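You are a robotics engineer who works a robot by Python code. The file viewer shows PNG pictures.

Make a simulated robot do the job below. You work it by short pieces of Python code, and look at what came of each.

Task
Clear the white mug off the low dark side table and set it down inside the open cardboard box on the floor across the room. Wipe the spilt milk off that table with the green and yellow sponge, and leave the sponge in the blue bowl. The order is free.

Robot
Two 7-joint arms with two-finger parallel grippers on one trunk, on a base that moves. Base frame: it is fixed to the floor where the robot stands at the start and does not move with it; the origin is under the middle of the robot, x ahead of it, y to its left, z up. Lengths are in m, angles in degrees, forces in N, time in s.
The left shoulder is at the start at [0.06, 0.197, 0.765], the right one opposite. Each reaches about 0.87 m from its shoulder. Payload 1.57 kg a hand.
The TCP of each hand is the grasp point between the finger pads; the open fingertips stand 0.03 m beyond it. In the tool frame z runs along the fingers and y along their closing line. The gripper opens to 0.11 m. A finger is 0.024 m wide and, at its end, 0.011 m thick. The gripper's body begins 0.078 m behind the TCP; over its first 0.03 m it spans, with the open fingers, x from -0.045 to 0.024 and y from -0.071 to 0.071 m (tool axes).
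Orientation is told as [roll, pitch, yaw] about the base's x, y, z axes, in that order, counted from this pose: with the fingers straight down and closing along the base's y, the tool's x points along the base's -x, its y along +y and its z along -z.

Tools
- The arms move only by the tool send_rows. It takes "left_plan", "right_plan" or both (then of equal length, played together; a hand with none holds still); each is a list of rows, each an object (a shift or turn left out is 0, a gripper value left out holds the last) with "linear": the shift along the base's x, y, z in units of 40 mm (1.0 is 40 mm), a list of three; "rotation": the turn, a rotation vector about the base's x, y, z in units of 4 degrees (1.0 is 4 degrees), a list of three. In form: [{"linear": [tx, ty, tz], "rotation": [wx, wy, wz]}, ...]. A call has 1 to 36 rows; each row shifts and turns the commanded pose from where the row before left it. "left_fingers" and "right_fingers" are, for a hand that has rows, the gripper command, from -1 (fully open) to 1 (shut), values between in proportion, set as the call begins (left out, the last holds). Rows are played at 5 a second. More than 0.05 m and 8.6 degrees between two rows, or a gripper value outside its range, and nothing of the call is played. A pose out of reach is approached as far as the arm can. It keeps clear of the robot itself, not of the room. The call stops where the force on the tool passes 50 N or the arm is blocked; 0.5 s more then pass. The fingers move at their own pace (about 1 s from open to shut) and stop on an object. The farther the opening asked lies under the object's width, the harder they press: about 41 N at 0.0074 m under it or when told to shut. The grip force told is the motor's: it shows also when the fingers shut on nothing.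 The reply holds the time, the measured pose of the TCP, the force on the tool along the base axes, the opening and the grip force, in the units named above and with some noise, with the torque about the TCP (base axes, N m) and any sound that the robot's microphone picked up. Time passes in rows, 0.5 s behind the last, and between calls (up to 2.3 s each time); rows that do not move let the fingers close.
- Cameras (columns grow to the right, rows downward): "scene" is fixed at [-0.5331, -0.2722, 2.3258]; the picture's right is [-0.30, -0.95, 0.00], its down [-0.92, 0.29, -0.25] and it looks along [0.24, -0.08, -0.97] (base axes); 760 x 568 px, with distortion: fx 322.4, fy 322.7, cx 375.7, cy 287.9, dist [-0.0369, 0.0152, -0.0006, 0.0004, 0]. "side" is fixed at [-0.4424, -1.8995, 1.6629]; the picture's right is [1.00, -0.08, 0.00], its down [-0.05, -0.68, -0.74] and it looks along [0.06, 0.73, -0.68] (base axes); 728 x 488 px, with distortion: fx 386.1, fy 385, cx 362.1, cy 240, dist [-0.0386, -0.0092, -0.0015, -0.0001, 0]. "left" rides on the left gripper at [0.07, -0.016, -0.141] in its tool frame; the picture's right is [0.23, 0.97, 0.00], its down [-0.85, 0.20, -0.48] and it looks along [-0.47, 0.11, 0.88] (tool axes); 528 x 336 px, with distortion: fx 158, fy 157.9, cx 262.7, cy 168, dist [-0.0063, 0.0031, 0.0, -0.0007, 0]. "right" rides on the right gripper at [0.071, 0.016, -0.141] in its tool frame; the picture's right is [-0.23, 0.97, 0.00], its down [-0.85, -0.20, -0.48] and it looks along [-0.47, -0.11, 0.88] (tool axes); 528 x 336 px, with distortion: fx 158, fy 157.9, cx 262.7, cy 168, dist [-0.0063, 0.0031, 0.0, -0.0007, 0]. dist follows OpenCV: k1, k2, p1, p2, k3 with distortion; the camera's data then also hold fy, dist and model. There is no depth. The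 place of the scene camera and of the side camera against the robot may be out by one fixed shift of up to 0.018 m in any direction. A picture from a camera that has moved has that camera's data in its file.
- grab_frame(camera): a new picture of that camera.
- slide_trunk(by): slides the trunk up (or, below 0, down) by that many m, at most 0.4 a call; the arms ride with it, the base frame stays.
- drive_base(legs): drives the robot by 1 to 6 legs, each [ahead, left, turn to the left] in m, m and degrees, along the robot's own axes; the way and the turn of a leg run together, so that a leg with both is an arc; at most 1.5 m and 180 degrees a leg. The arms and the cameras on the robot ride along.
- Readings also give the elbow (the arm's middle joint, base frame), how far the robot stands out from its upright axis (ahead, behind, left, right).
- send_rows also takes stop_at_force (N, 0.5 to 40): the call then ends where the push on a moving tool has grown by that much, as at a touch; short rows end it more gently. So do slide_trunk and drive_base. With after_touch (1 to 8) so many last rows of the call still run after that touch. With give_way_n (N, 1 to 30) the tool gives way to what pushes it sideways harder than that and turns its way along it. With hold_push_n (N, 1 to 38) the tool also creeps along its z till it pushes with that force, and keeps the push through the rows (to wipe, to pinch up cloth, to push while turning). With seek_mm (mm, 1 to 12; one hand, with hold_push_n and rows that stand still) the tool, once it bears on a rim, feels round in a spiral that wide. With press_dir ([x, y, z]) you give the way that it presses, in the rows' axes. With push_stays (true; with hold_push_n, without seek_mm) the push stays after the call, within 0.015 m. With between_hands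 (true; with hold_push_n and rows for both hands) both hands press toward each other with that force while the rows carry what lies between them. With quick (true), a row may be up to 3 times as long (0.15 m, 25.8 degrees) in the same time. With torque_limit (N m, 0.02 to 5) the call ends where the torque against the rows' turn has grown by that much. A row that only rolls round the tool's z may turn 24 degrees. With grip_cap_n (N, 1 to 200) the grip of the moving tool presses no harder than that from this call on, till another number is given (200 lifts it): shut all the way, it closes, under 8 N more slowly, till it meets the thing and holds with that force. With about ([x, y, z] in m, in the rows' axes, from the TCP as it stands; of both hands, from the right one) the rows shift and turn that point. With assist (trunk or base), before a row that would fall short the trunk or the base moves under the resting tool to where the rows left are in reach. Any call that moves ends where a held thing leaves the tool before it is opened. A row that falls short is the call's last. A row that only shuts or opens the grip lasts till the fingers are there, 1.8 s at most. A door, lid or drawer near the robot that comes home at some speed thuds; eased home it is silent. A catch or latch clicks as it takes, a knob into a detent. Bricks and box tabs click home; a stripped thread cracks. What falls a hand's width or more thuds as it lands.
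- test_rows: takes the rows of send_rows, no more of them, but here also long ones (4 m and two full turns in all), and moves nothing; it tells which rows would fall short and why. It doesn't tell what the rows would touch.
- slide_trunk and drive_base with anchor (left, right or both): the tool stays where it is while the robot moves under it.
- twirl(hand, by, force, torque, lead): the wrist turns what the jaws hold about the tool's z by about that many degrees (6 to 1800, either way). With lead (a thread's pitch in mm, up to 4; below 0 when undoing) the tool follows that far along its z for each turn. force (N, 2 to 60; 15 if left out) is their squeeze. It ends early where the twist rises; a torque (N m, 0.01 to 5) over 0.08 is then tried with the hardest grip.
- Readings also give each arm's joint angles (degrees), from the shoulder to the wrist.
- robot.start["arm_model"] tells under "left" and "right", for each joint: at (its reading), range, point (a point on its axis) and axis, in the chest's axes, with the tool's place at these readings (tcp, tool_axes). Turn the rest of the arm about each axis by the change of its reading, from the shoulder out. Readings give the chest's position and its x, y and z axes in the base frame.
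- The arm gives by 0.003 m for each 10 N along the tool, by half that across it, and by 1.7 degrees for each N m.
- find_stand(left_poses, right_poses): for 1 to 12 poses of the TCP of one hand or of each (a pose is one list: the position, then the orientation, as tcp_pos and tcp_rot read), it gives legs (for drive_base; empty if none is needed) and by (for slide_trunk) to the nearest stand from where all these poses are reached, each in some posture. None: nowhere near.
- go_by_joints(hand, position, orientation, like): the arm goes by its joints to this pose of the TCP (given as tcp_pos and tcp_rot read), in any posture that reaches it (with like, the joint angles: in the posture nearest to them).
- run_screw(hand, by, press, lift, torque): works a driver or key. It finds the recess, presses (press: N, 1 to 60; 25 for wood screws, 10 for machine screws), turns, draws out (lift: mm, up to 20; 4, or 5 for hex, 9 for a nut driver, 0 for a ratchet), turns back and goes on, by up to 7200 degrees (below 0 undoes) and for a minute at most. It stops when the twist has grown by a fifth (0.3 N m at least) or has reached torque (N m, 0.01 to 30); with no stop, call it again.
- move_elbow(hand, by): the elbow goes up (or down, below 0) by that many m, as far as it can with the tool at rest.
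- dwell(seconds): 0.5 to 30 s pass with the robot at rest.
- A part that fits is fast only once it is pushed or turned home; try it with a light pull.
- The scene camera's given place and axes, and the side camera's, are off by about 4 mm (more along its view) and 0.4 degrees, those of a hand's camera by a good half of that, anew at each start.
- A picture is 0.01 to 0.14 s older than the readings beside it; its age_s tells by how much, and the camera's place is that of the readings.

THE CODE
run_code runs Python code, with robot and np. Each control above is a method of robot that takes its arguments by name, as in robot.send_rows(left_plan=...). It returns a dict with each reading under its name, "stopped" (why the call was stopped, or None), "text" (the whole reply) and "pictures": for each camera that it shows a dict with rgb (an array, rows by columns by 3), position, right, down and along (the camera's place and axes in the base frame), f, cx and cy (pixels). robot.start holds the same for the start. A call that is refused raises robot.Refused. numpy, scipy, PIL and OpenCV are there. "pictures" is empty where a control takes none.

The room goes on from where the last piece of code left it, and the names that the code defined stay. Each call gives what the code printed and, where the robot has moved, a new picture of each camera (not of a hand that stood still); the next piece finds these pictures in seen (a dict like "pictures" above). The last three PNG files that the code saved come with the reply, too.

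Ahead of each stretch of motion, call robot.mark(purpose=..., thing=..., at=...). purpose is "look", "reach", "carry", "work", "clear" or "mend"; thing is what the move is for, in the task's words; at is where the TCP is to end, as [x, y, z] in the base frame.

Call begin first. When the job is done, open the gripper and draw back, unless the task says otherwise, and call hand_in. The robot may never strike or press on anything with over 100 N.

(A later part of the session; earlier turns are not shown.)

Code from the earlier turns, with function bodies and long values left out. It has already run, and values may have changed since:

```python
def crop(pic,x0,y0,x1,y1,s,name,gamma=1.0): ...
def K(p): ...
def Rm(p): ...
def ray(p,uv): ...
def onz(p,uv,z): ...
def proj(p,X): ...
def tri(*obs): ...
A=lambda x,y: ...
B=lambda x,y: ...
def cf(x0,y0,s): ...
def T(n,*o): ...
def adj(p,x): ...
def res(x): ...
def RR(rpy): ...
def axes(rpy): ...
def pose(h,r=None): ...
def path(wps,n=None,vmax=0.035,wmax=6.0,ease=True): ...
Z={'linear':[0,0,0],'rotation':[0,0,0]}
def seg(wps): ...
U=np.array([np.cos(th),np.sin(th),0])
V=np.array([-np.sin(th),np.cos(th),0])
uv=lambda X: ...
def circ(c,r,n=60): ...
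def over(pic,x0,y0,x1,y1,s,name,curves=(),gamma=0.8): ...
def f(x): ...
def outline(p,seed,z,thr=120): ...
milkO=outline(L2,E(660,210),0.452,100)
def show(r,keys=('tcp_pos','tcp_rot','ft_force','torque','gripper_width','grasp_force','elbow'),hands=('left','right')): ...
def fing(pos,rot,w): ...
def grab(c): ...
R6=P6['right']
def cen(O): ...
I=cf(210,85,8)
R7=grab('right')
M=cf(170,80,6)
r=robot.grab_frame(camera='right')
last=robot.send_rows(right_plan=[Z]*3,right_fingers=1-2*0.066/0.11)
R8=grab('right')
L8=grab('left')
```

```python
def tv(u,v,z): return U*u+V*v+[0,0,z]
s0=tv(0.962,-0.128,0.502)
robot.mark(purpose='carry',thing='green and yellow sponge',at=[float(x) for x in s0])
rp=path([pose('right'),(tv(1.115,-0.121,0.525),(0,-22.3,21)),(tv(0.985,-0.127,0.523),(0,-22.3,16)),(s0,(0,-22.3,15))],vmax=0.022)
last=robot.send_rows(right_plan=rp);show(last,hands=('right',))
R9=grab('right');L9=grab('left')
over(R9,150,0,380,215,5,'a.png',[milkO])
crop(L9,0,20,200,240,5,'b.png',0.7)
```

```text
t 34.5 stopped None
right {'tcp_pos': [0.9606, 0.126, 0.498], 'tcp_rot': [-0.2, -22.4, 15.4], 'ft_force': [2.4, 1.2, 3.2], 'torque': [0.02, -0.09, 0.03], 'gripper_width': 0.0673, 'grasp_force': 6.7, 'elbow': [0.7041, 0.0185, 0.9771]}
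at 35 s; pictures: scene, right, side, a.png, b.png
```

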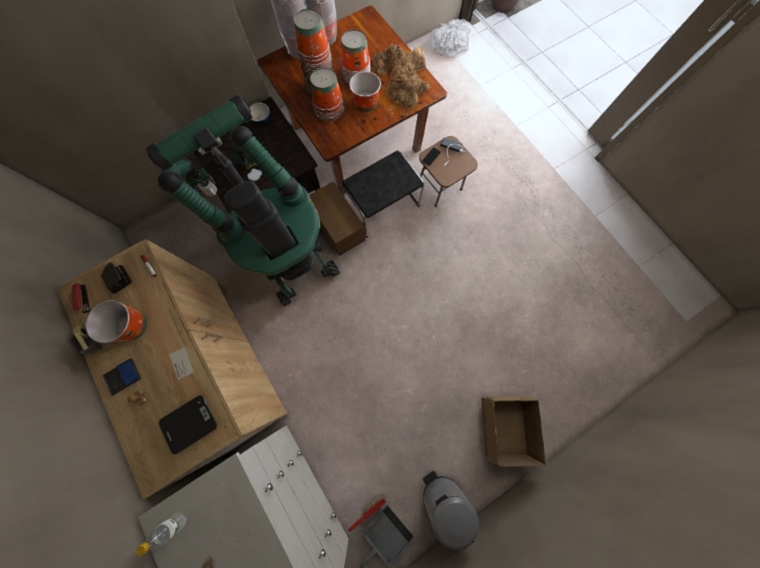

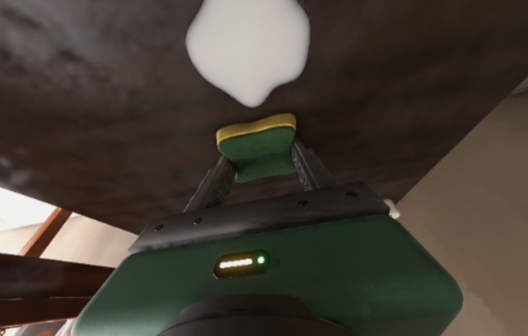

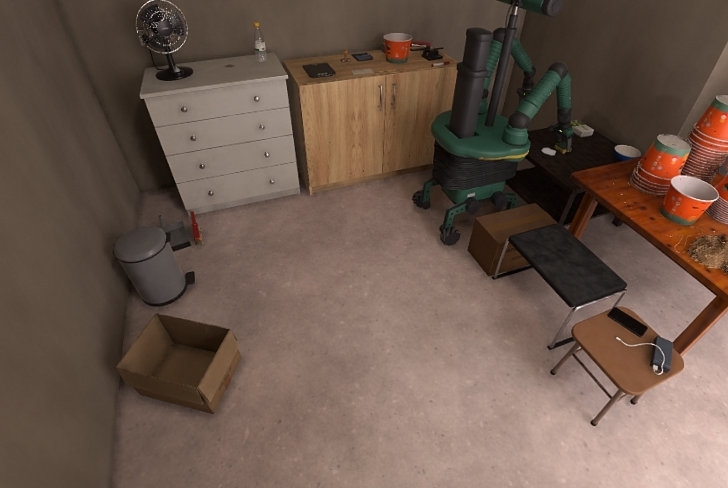

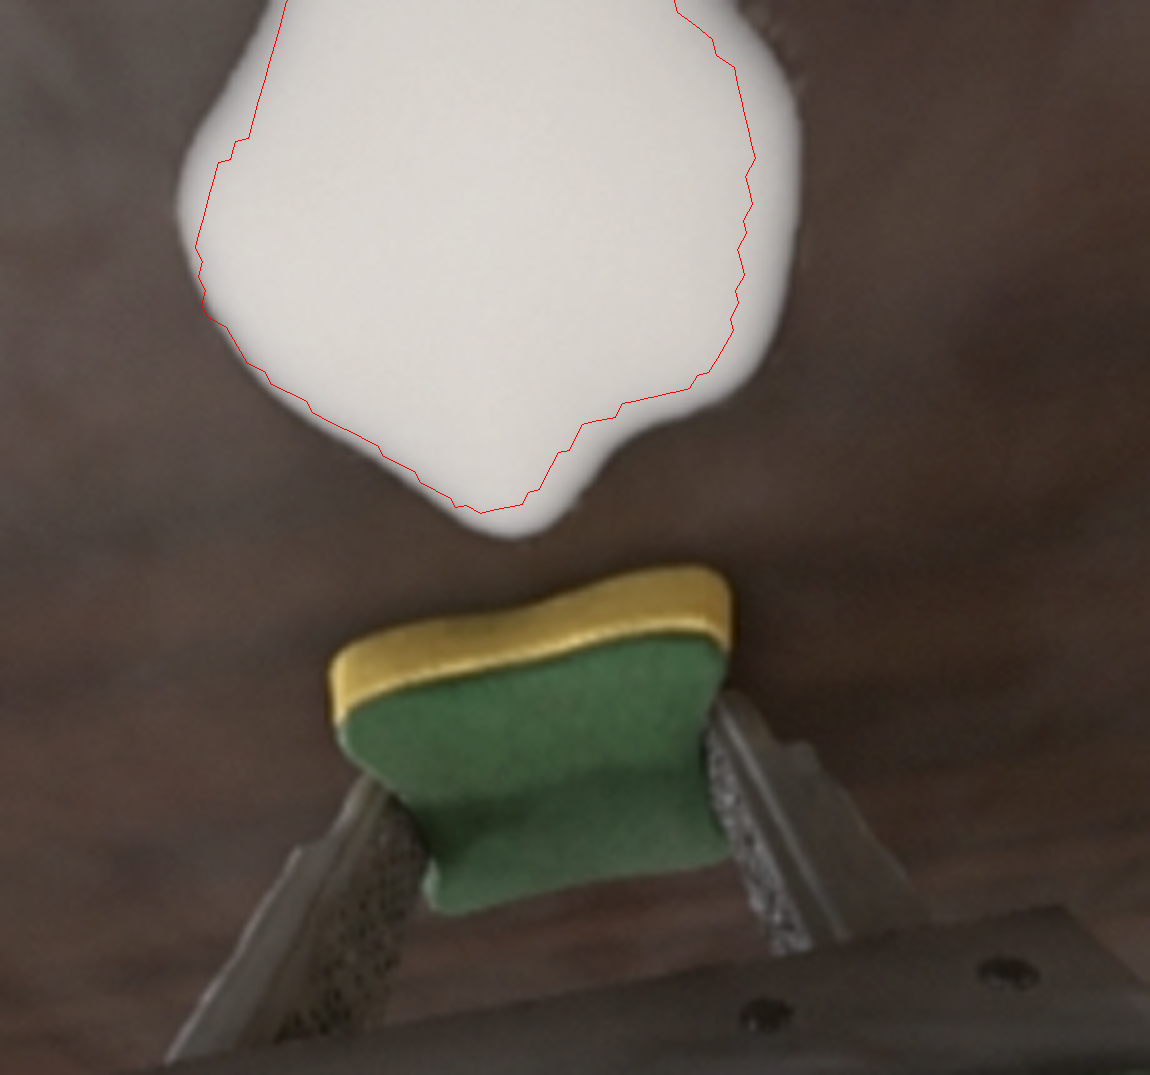

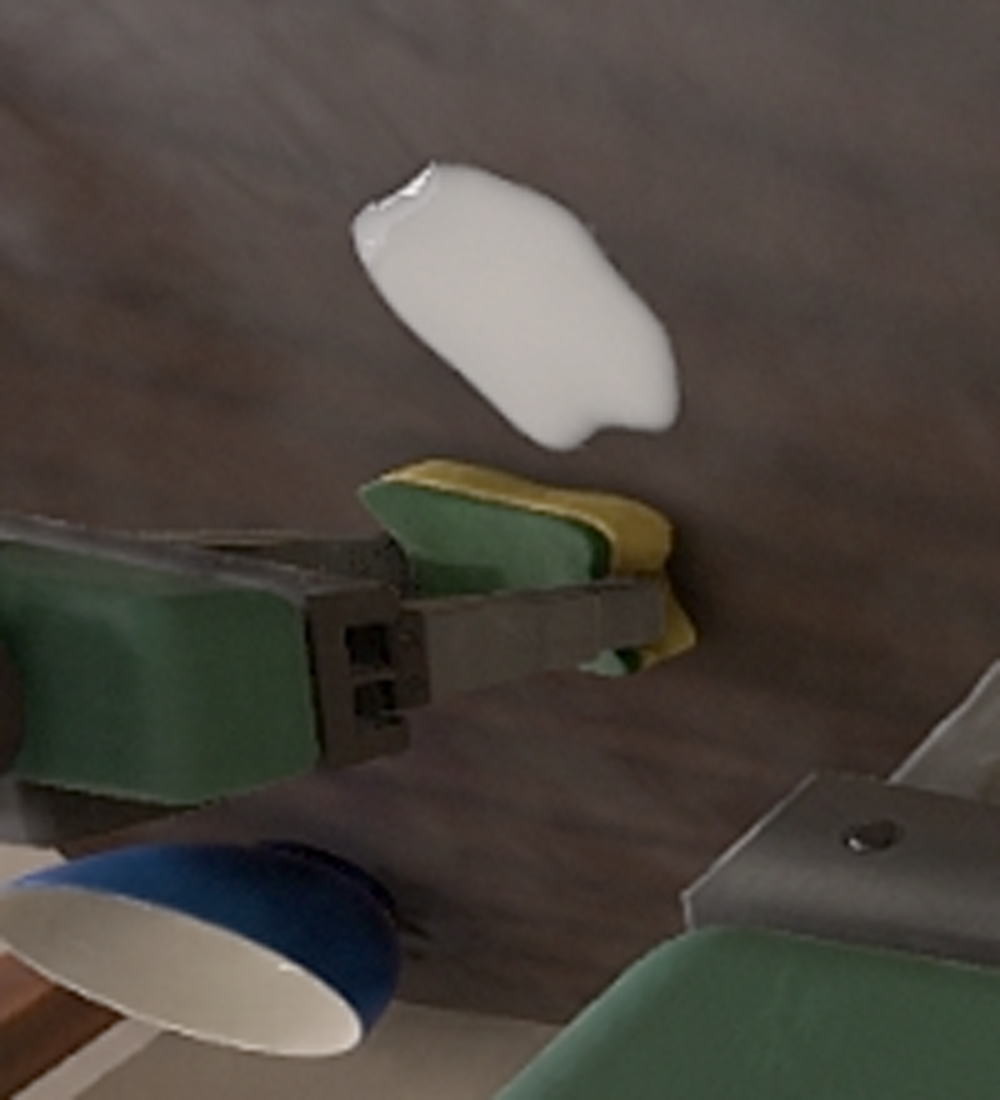

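```python
O=outline(L9,(103,80),0.451,100);q=np.array([uv(x) for x in O]);print(q.min(0),q.max(0))
O=outline(R9,(250,50),0.451,110);q=np.array([uv(x) for x in O]);print(q.min(0),q.max(0))
p0,r0=pose('right');z=p0[2]
e=tv(0.795,-0.133,z)
robot.mark(purpose='work',thing='spilt milk',at=[float(x) for x in e])
rp=path([(p0,r0),(tv(0.92,-0.135,z),r0),(e,r0)],vmax=0.008)
last=robot.send_rows(right_plan=rp,hold_push_n=4,press_dir=[0,0,-1]);print(last['text'])
R10=grab('right');L10=grab('left')
crop(R10,150,0,380,215,5,'a.png',0.7)
crop(L10,0,0,220,200,5,'b.png',0.7)
```

```text
[ 0.8358 -0.1539  0.451 ] [ 0.9215 -0.0635  0.451 ]
[ 0.8478 -0.1619  0.451 ] [ 0.926  -0.0692  0.451 ]
time: 39.3
left_tcp_pos: [0.7832, 0.3819, 0.6104]
left_tcp_rot: [-0.1, -10.2, 15.0]
left_ft_force: [-0.6, 0.5, -2.3]
left_torque: [0.0, 0.0, -0.02]
left_gripper_width: 0.0798
left_grasp_force: 24.3
left_joint angles: [38.0, 18.3, 41.4, 123.9, -22.3, 33.7, 18.9]
left_elbow: [0.5013, 0.3568, 1.0501]
right_tcp_pos: [0.8419, 0.0833, 0.4946]
right_tcp_rot: [-0.2, -22.4, 15.3]
right_ft_force: [0.6, 1.0, 2.9]
right_torque: [-0.02, 0.0, -0.03]
right_gripper_width: 0.0673
right_grasp_force: 6.5
right_joint angles: [-31.4, 31.3, -12.8, 136.5, 10.1, -8.4, 10.8]
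right_elbow: [0.6483, 0.0273, 1.0106]
right joints allow a turn about the tool's z of: [280.0, 0.0]
trunk travel left (down, up): [-0.26, 0.73]
robot x, y, heading: [0.4005, 0.0737, 14.8]
stands out: [0.478, 0.331, 0.312, 0.307]
chest position: [0.4024, 0.0707, 0.7641]
chest axes: [[0.9673, 0.2535, -0.0018], [-0.2535, 0.9673, -0.0009], [0.0015, 0.0014, 1.0]]
stops so far: 1
stopped in row 20 (right hand): the arm was blocked (arm near the robot's body); the commanded pose is now the measured one
at 39 s; pictures: scene, right, side, a.png, b.png
```

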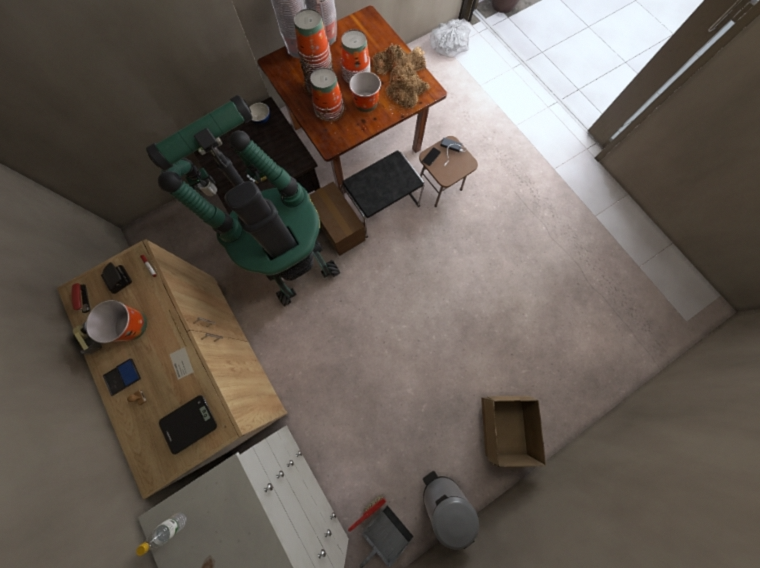

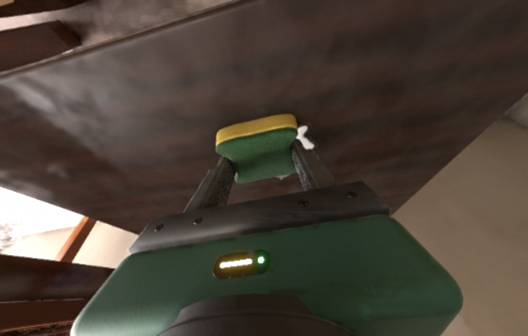

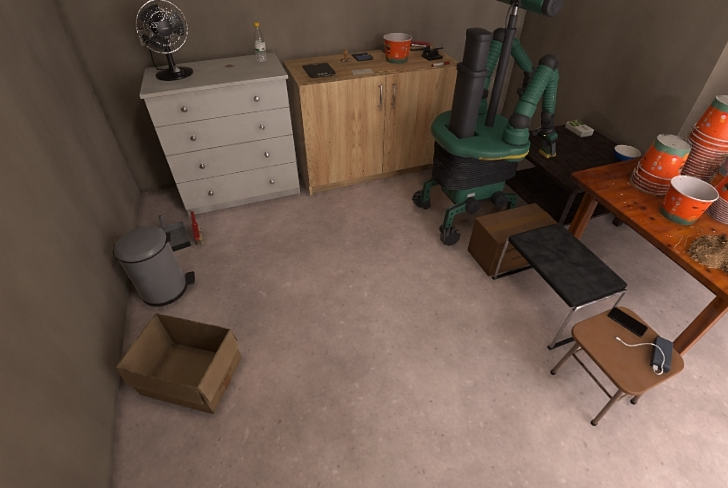

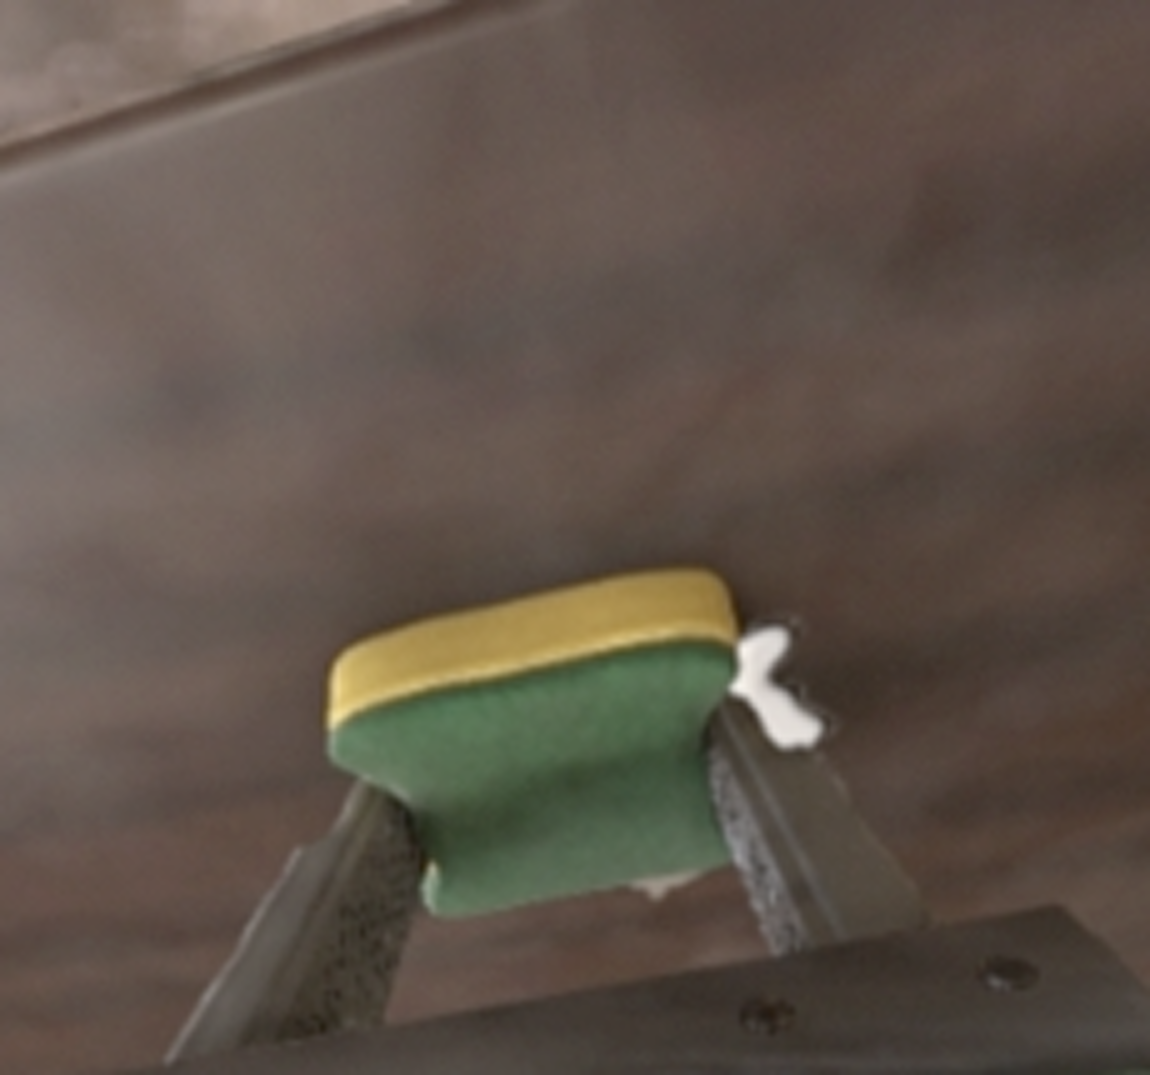

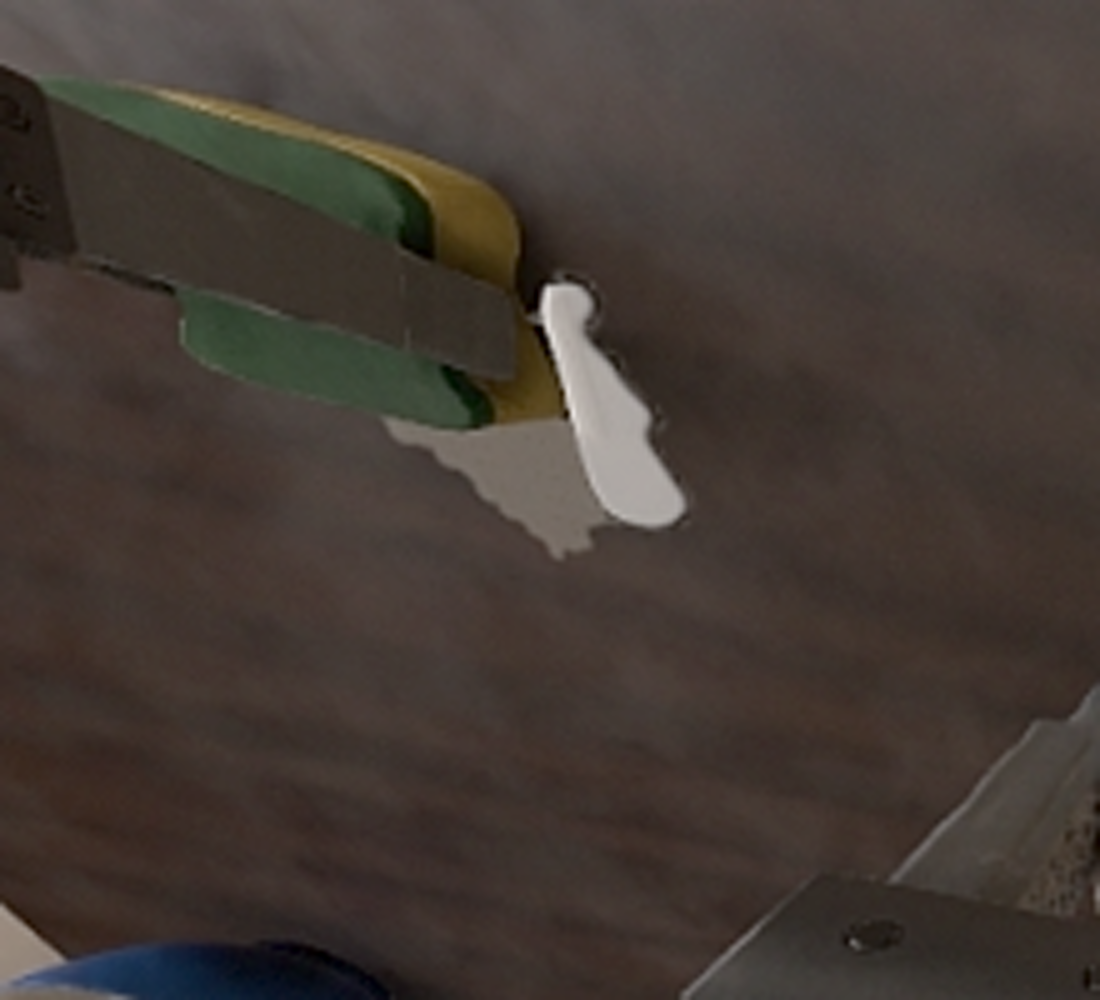

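```python
p0,r0=pose('right');z=p0[2];print(uv(p0))
e=tv(0.965,-0.092,z)
rp=path([(p0,r0),(tv(0.841,-0.115,z),r0),(tv(0.848,-0.093,z),r0),(tv(0.87,-0.088,z),r0),(e,r0)],vmax=0.007)
t=robot.test_rows(right_plan=rp);print(len(rp),t['text'])
if 'every row' in t['text']:
    robot.mark(purpose='work',thing='spilt milk',at=[float(x) for x in e])
    last=robot.send_rows(right_plan=rp,hold_push_n=4,press_dir=[0,0,-1]);show(last,hands=('right',))
    R10=grab('right');L10=grab('left')
    over(R10,150,0,380,215,5,'a.png',[milkO],0.7)
    over(L10,0,0,220,200,5,'b.png',[milkO],0.7)
```

```text
[ 0.8348 -0.1374  0.4946]
27 every row is in reach
t 40.1 stopped stopped in row 2 (right hand): the arm was blocked (arm near the robot's body); the commanded pose is now the measured one
right {'tcp_pos': [0.8421, 0.0833, 0.4951], 'tcp_rot': [-0.2, -22.4, 15.3], 'ft_force': [-0.2, -0.7, 2.0], 'torque': [0.01, 0.0, -0.04], 'gripper_width': 0.0673, 'grasp_force': 5.7, 'elbow': [0.6468, 0.0273, 1.0151]}
at 40 s; pictures: scene, side, a.png, b.png
```

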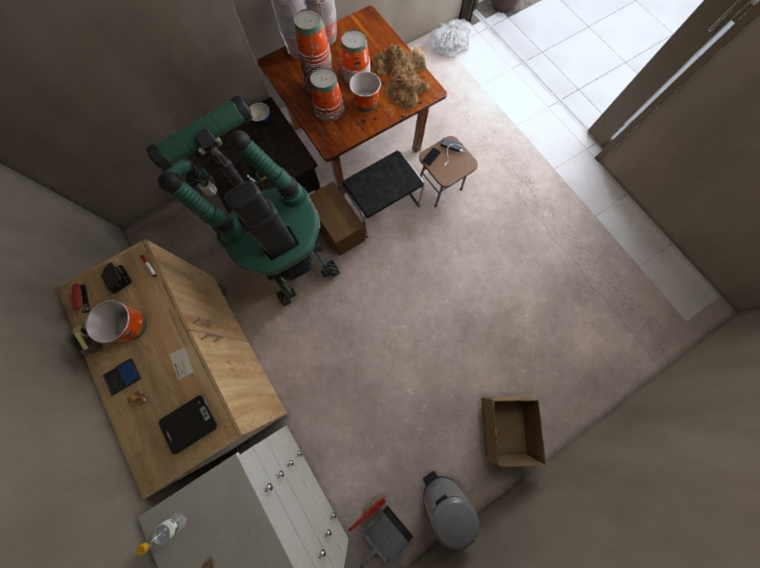

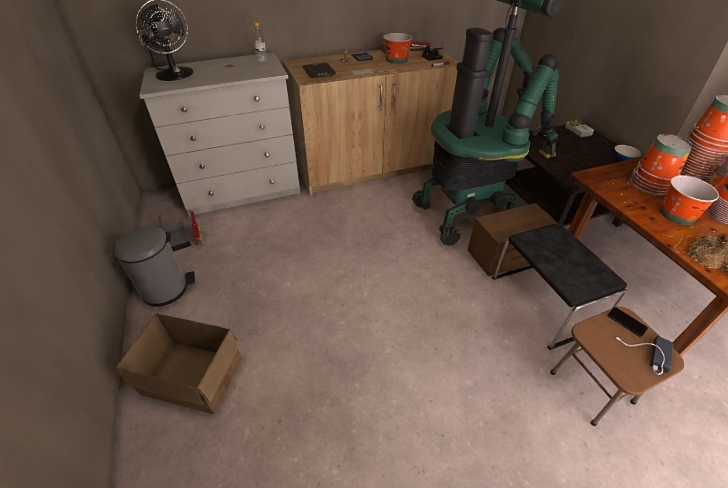

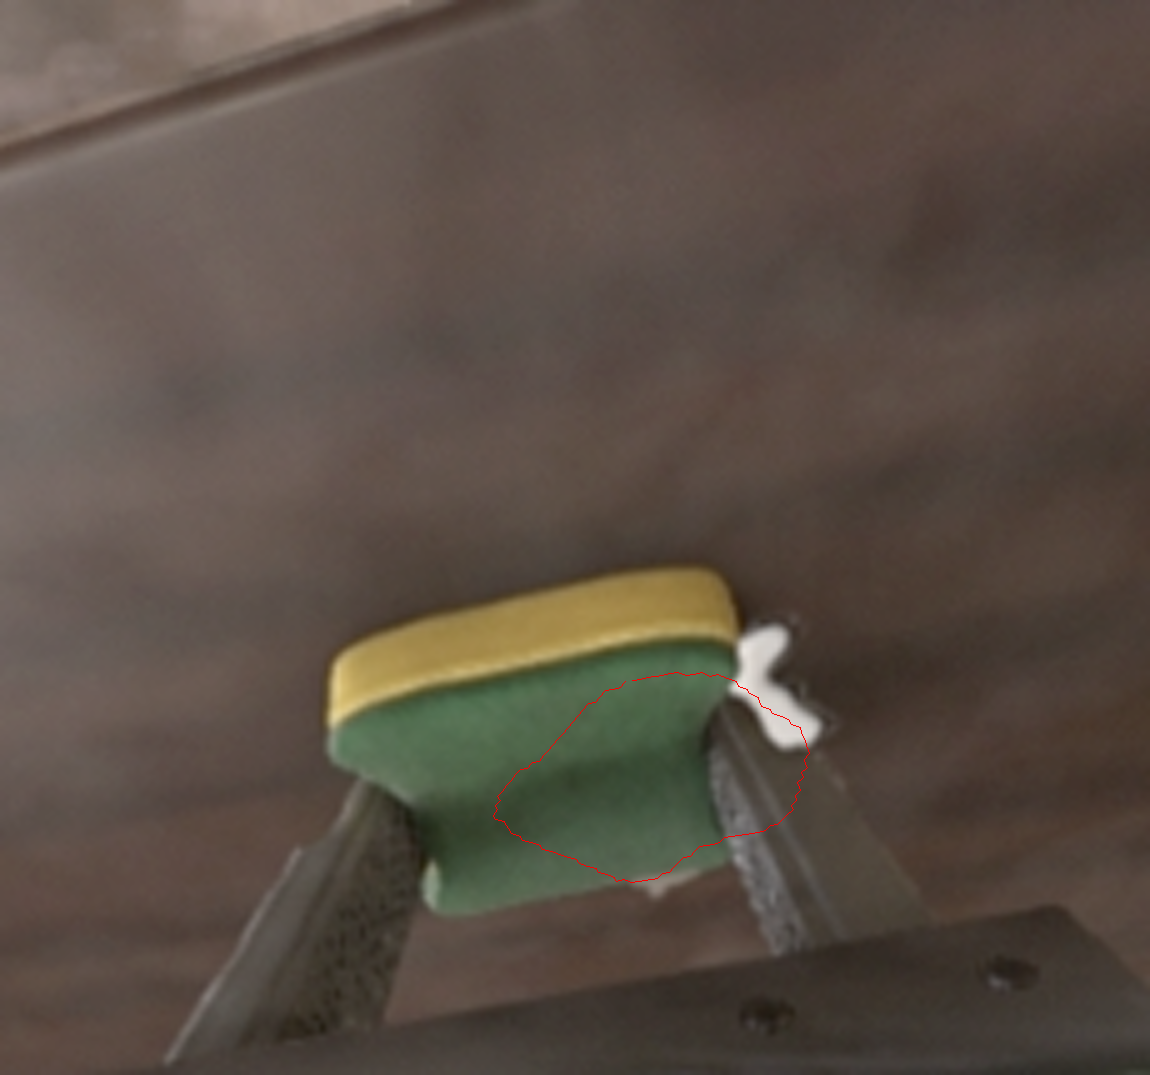

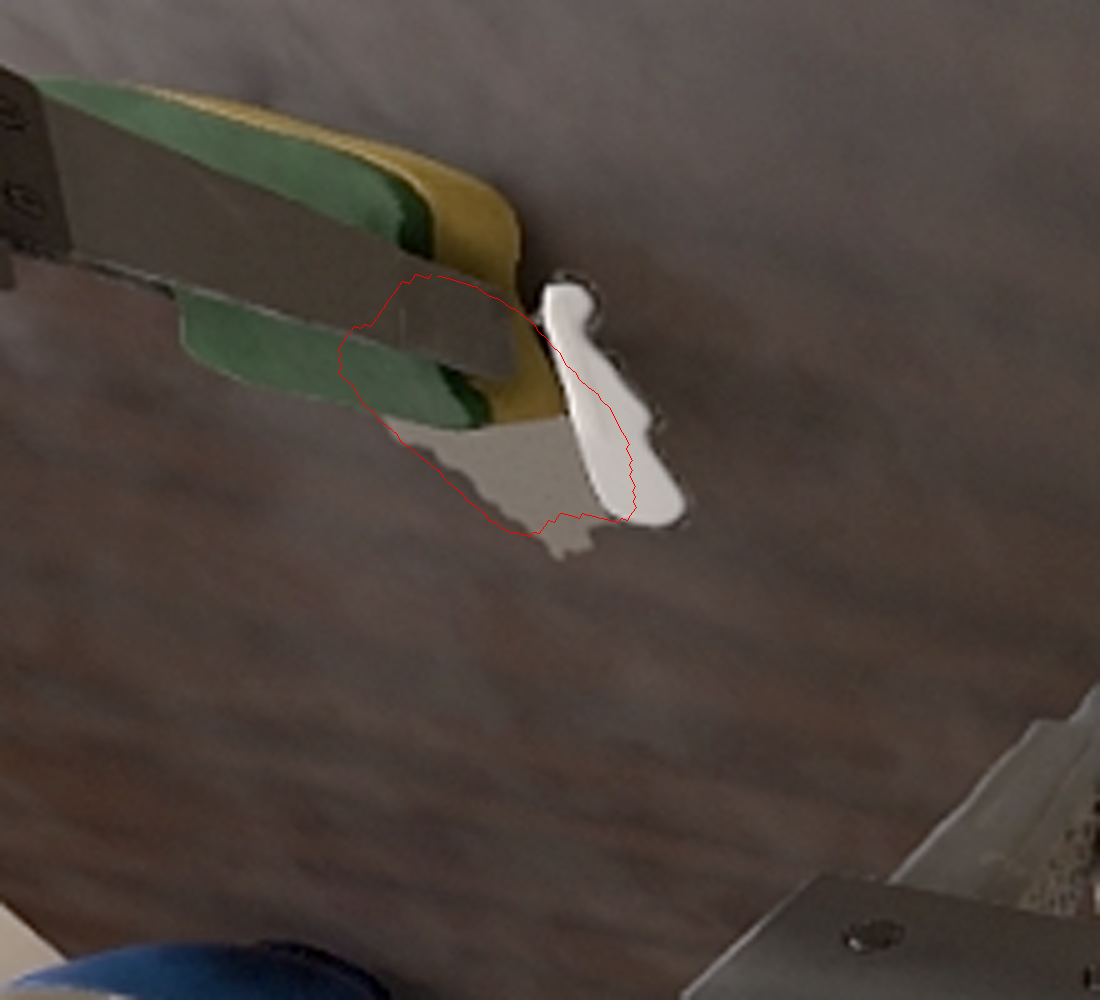

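```python
p0,r0=pose('right');z=0.4935
e=tv(0.965,-0.092,z)
rp=path([(p0,r0),(tv(0.843,-0.115,z),r0),(tv(0.850,-0.093,z),r0),(tv(0.87,-0.088,z),r0),(e,r0)],vmax=0.007)
robot.mark(purpose='work',thing='spilt milk',at=[float(x) for x in e])
last=robot.send_rows(right_plan=rp);show(last,hands=('right',))
R10=grab('right');L10=grab('left')
over(R10,150,0,380,215,5,'a.png',[milkO],0.7)
over(L10,0,0,220,200,5,'b.png',[milkO],0.7)
```

```text
t 46.7 stopped None
right {'tcp_pos': [0.9549, 0.1603, 0.4926], 'tcp_rot': [-0.2, -22.2, 15.5], 'ft_force': [-1.3, 0.8, 1.8], 'torque': [0.01, 0.07, 0.01], 'gripper_width': 0.0673, 'grasp_force': 5.8, 'elbow': [0.7357, -0.0174, 0.9574]}
at 47 s; pictures: scene, right, side, a.png, b.png
```

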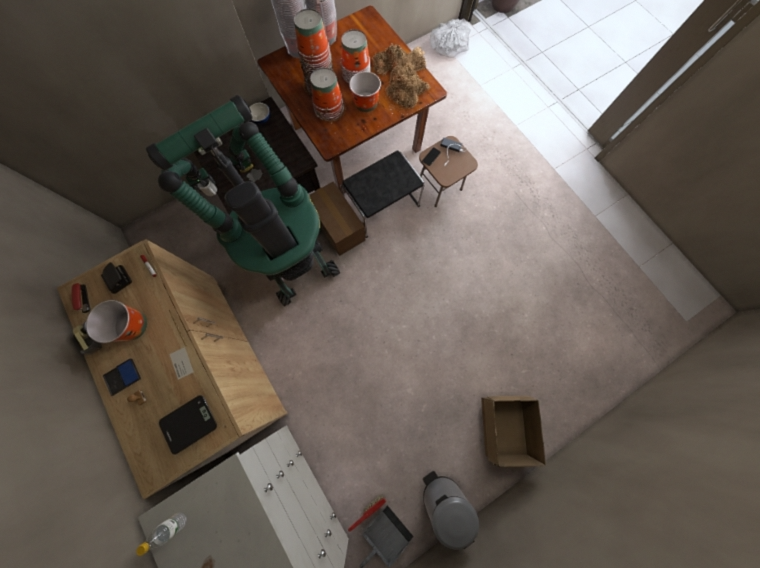

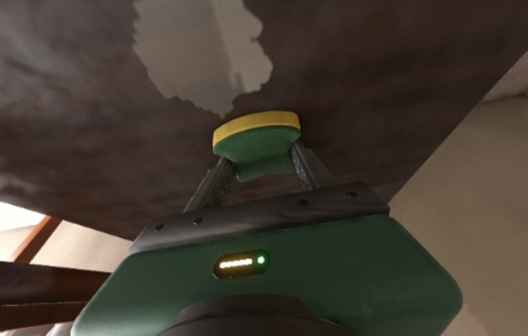

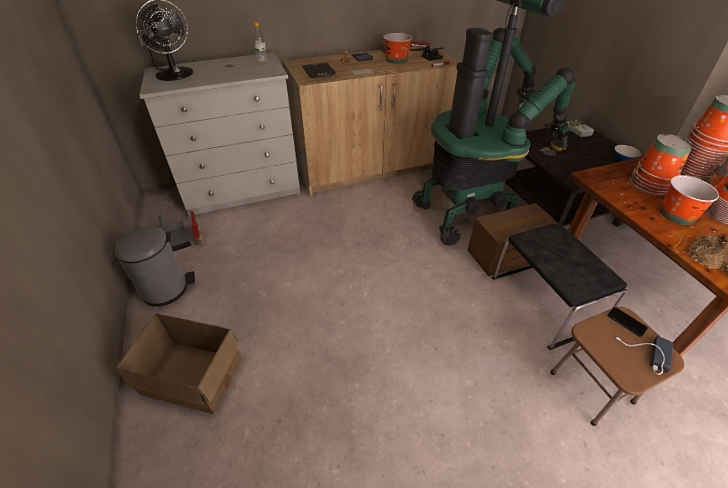

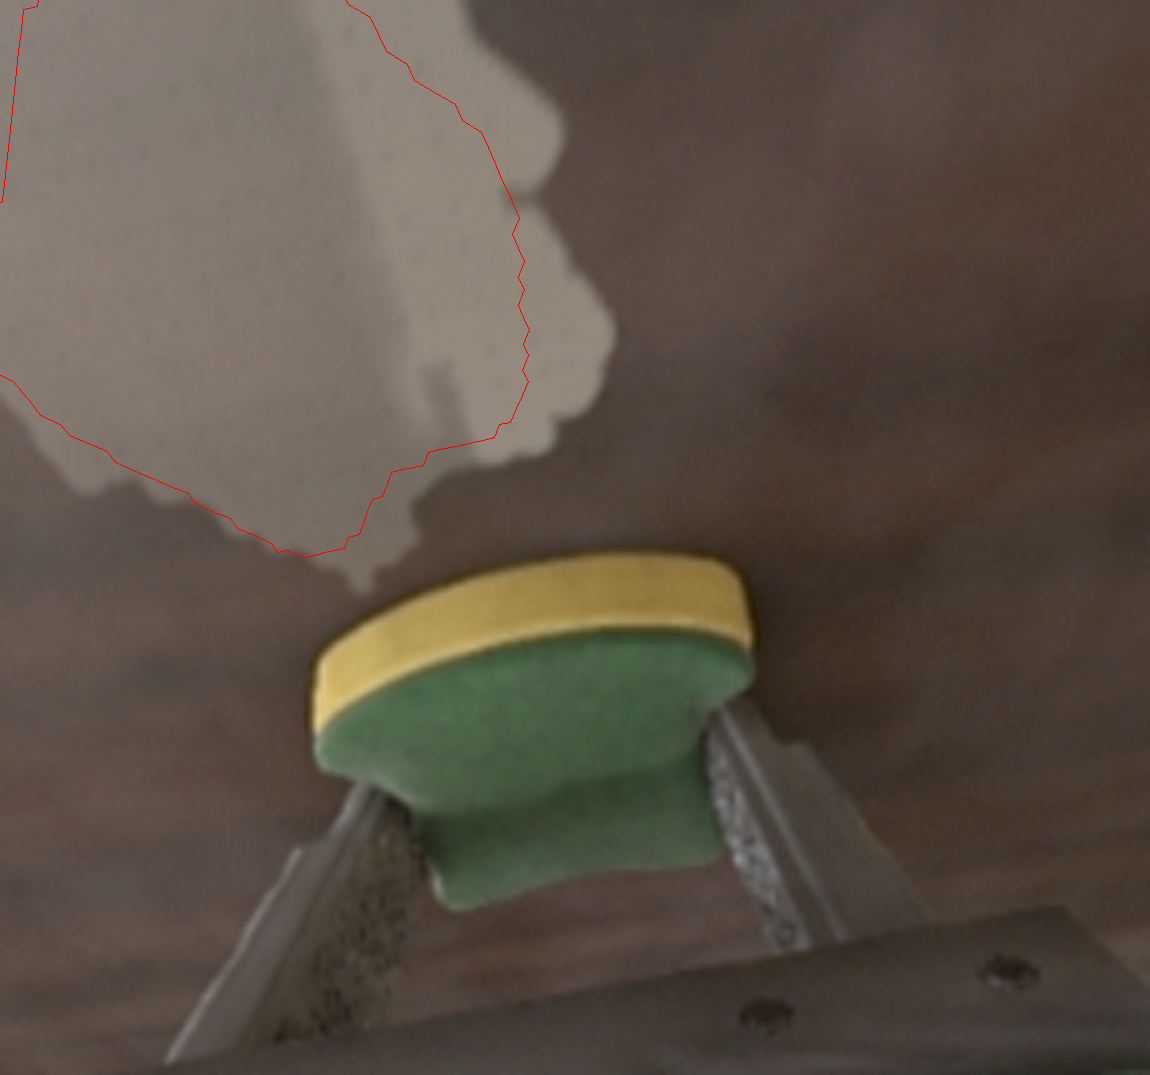

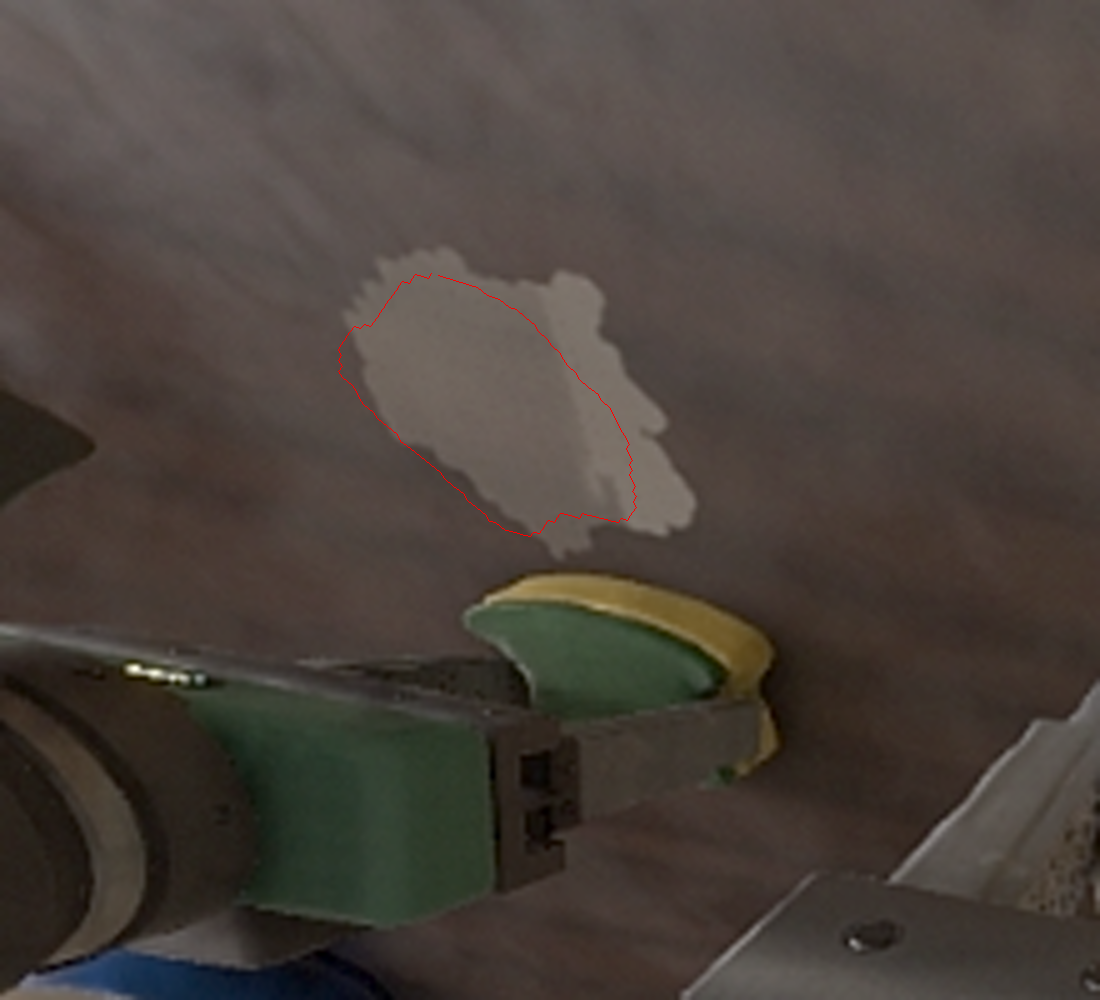

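```python
N=cf(0,0,5)
print([uv(onz(L10,N(*a),0.450)) for a in[(345,320),(382,260),(445,247),(565,271),(604,300),(666,425),(695,505),(560,558)]])
p0,r0=pose('right');z=0.4915
for un in (0.83,0.82,0.81,0.80,0.79):
    rp=path([(p0,r0),(tv(0.93,-0.088,z),r0),(tv(un+0.01,-0.088,z),r0),(tv(un,-0.11,z),r0),(tv(un+0.01,-0.135,z),r0),(tv(0.94,-0.135,z),r0)],vmax=0.016)
    t=robot.test_rows(right_plan=rp);print(un,len(rp),t['text'])
print(last['text'])
```

```text
[array([ 0.86  , -0.1548,  0.45  ]), array([ 0.8396, -0.135 ,  0.45  ]), array([ 0.8315, -0.1143,  0.45  ]), array([ 0.8294, -0.0806,  0.45  ]), array([ 0.8347, -0.0712,  0.45  ]), array([ 0.8683, -0.0622,  0.45  ]), array([ 0.8941, -0.0593,  0.45  ]), array([ 0.9271, -0.1152,  0.45  ])]
0.83 21 every row is in reach
0.82 22 every row is in reach
0.81 23 every row is in reach
0.8 24 every row is in reach
0.79 26 every row is in reach
time: 46.7
left_tcp_pos: [0.7832, 0.3818, 0.6104]
left_tcp_rot: [0.0, -10.2, 15.0]
left_ft_force: [0.2, -0.7, -2.6]
left_torque: [0.0, -0.04, -0.03]
left_gripper_width: 0.0798
left_grasp_force: 24.2
left_joint angles: [38.1, 18.2, 41.4, 123.9, -22.3, 33.7, 18.9]
left_elbow: [0.5013, 0.3568, 1.0501]
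right_tcp_pos: [0.9549, 0.1603, 0.4926]
right_tcp_rot: [-0.2, -22.2, 15.5]
right_ft_force: [-1.3, 0.8, 1.8]
right_torque: [0.01, 0.07, 0.01]
right_gripper_width: 0.0673
right_grasp_force: 5.8
right_joint angles: [-4.4, 45.2, 19.2, 105.3, 113.3, -21.0, -103.7]
right_elbow: [0.7357, -0.0174, 0.9574]
right joints allow a turn about the tool's z of: [310.0, -70.0]
trunk travel left (down, up): [-0.26, 0.73]
robot x, y, heading: [0.4005, 0.0737, 14.8]
stands out: [0.582, 0.331, 0.312, 0.307]
chest position: [0.4027, 0.0707, 0.7639]
chest axes: [[0.9673, 0.2535, -0.0022], [-0.2536, 0.9673, -0.0008], [0.0019, 0.0013, 1.0]]
stops so far: 2
at 47 s; pictures: scene, side
```

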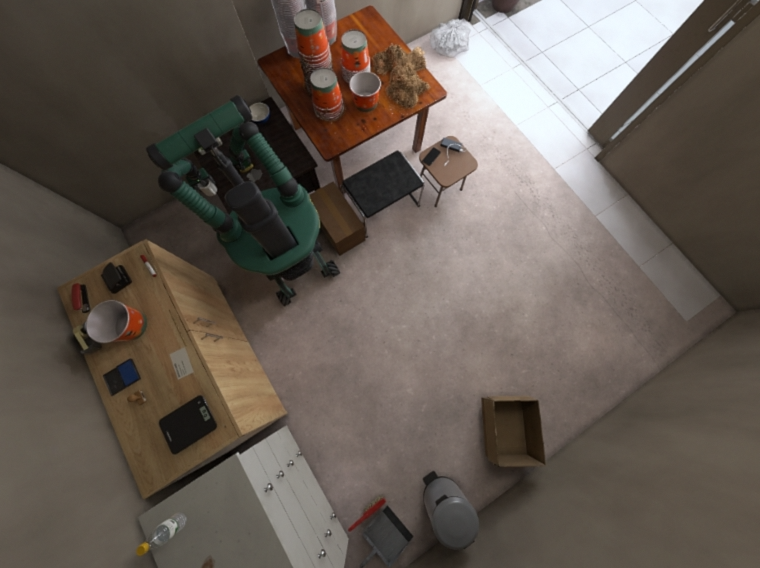

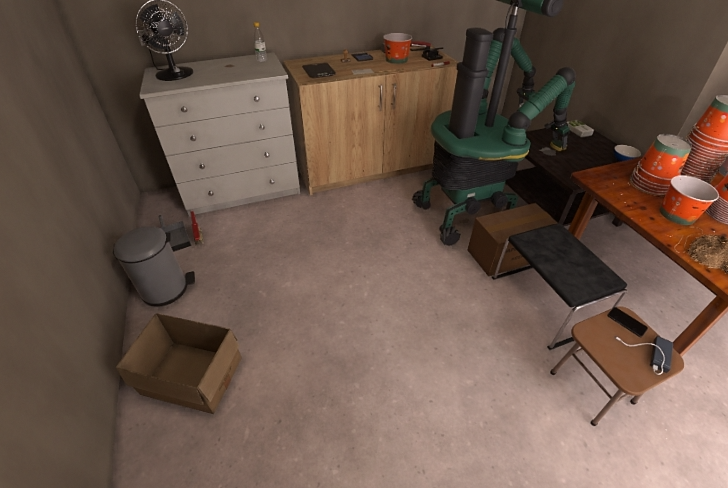

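```python
p0,r0=pose('right');z=0.4905
e=tv(0.968,-0.128,z)
rp=path([(p0,r0),(tv(0.94,-0.085,z),r0),(tv(0.83,-0.085,z),r0),(tv(0.808,-0.108,z),r0),(tv(0.83,-0.134,z),r0),(tv(0.92,-0.134,z),r0),(e,r0)],vmax=0.013)
robot.mark(purpose='work',thing='spilt milk',at=[float(x) for x in e])
last=robot.send_rows(right_plan=rp,right_fingers=1-2*0.057/0.11);show(last,hands=('right',));print(last['right_joint angles'])
R11=grab('right');L11=grab('left')
crop(R11,150,0,380,215,5,'a.png',0.7)
crop(L11,0,0,220,200,5,'b.png',0.7)
```

```text
t 53.5 stopped None
right {'tcp_pos': [0.9687, 0.1263, 0.4922], 'tcp_rot': [-0.4, -22.2, 15.5], 'ft_force': [-1.4, -1.7, 3.7], 'torque': [-0.05, 0.08, 0.03], 'gripper_width': 0.0589, 'grasp_force': 7.7, 'elbow': [0.7519, -0.0514, 0.9584]}
[5.3, 46.2, 25.3, 106.9, 105.8, -22.4, -102.9]
at 53 s; pictures: scene, right, side, a.png, b.png
```

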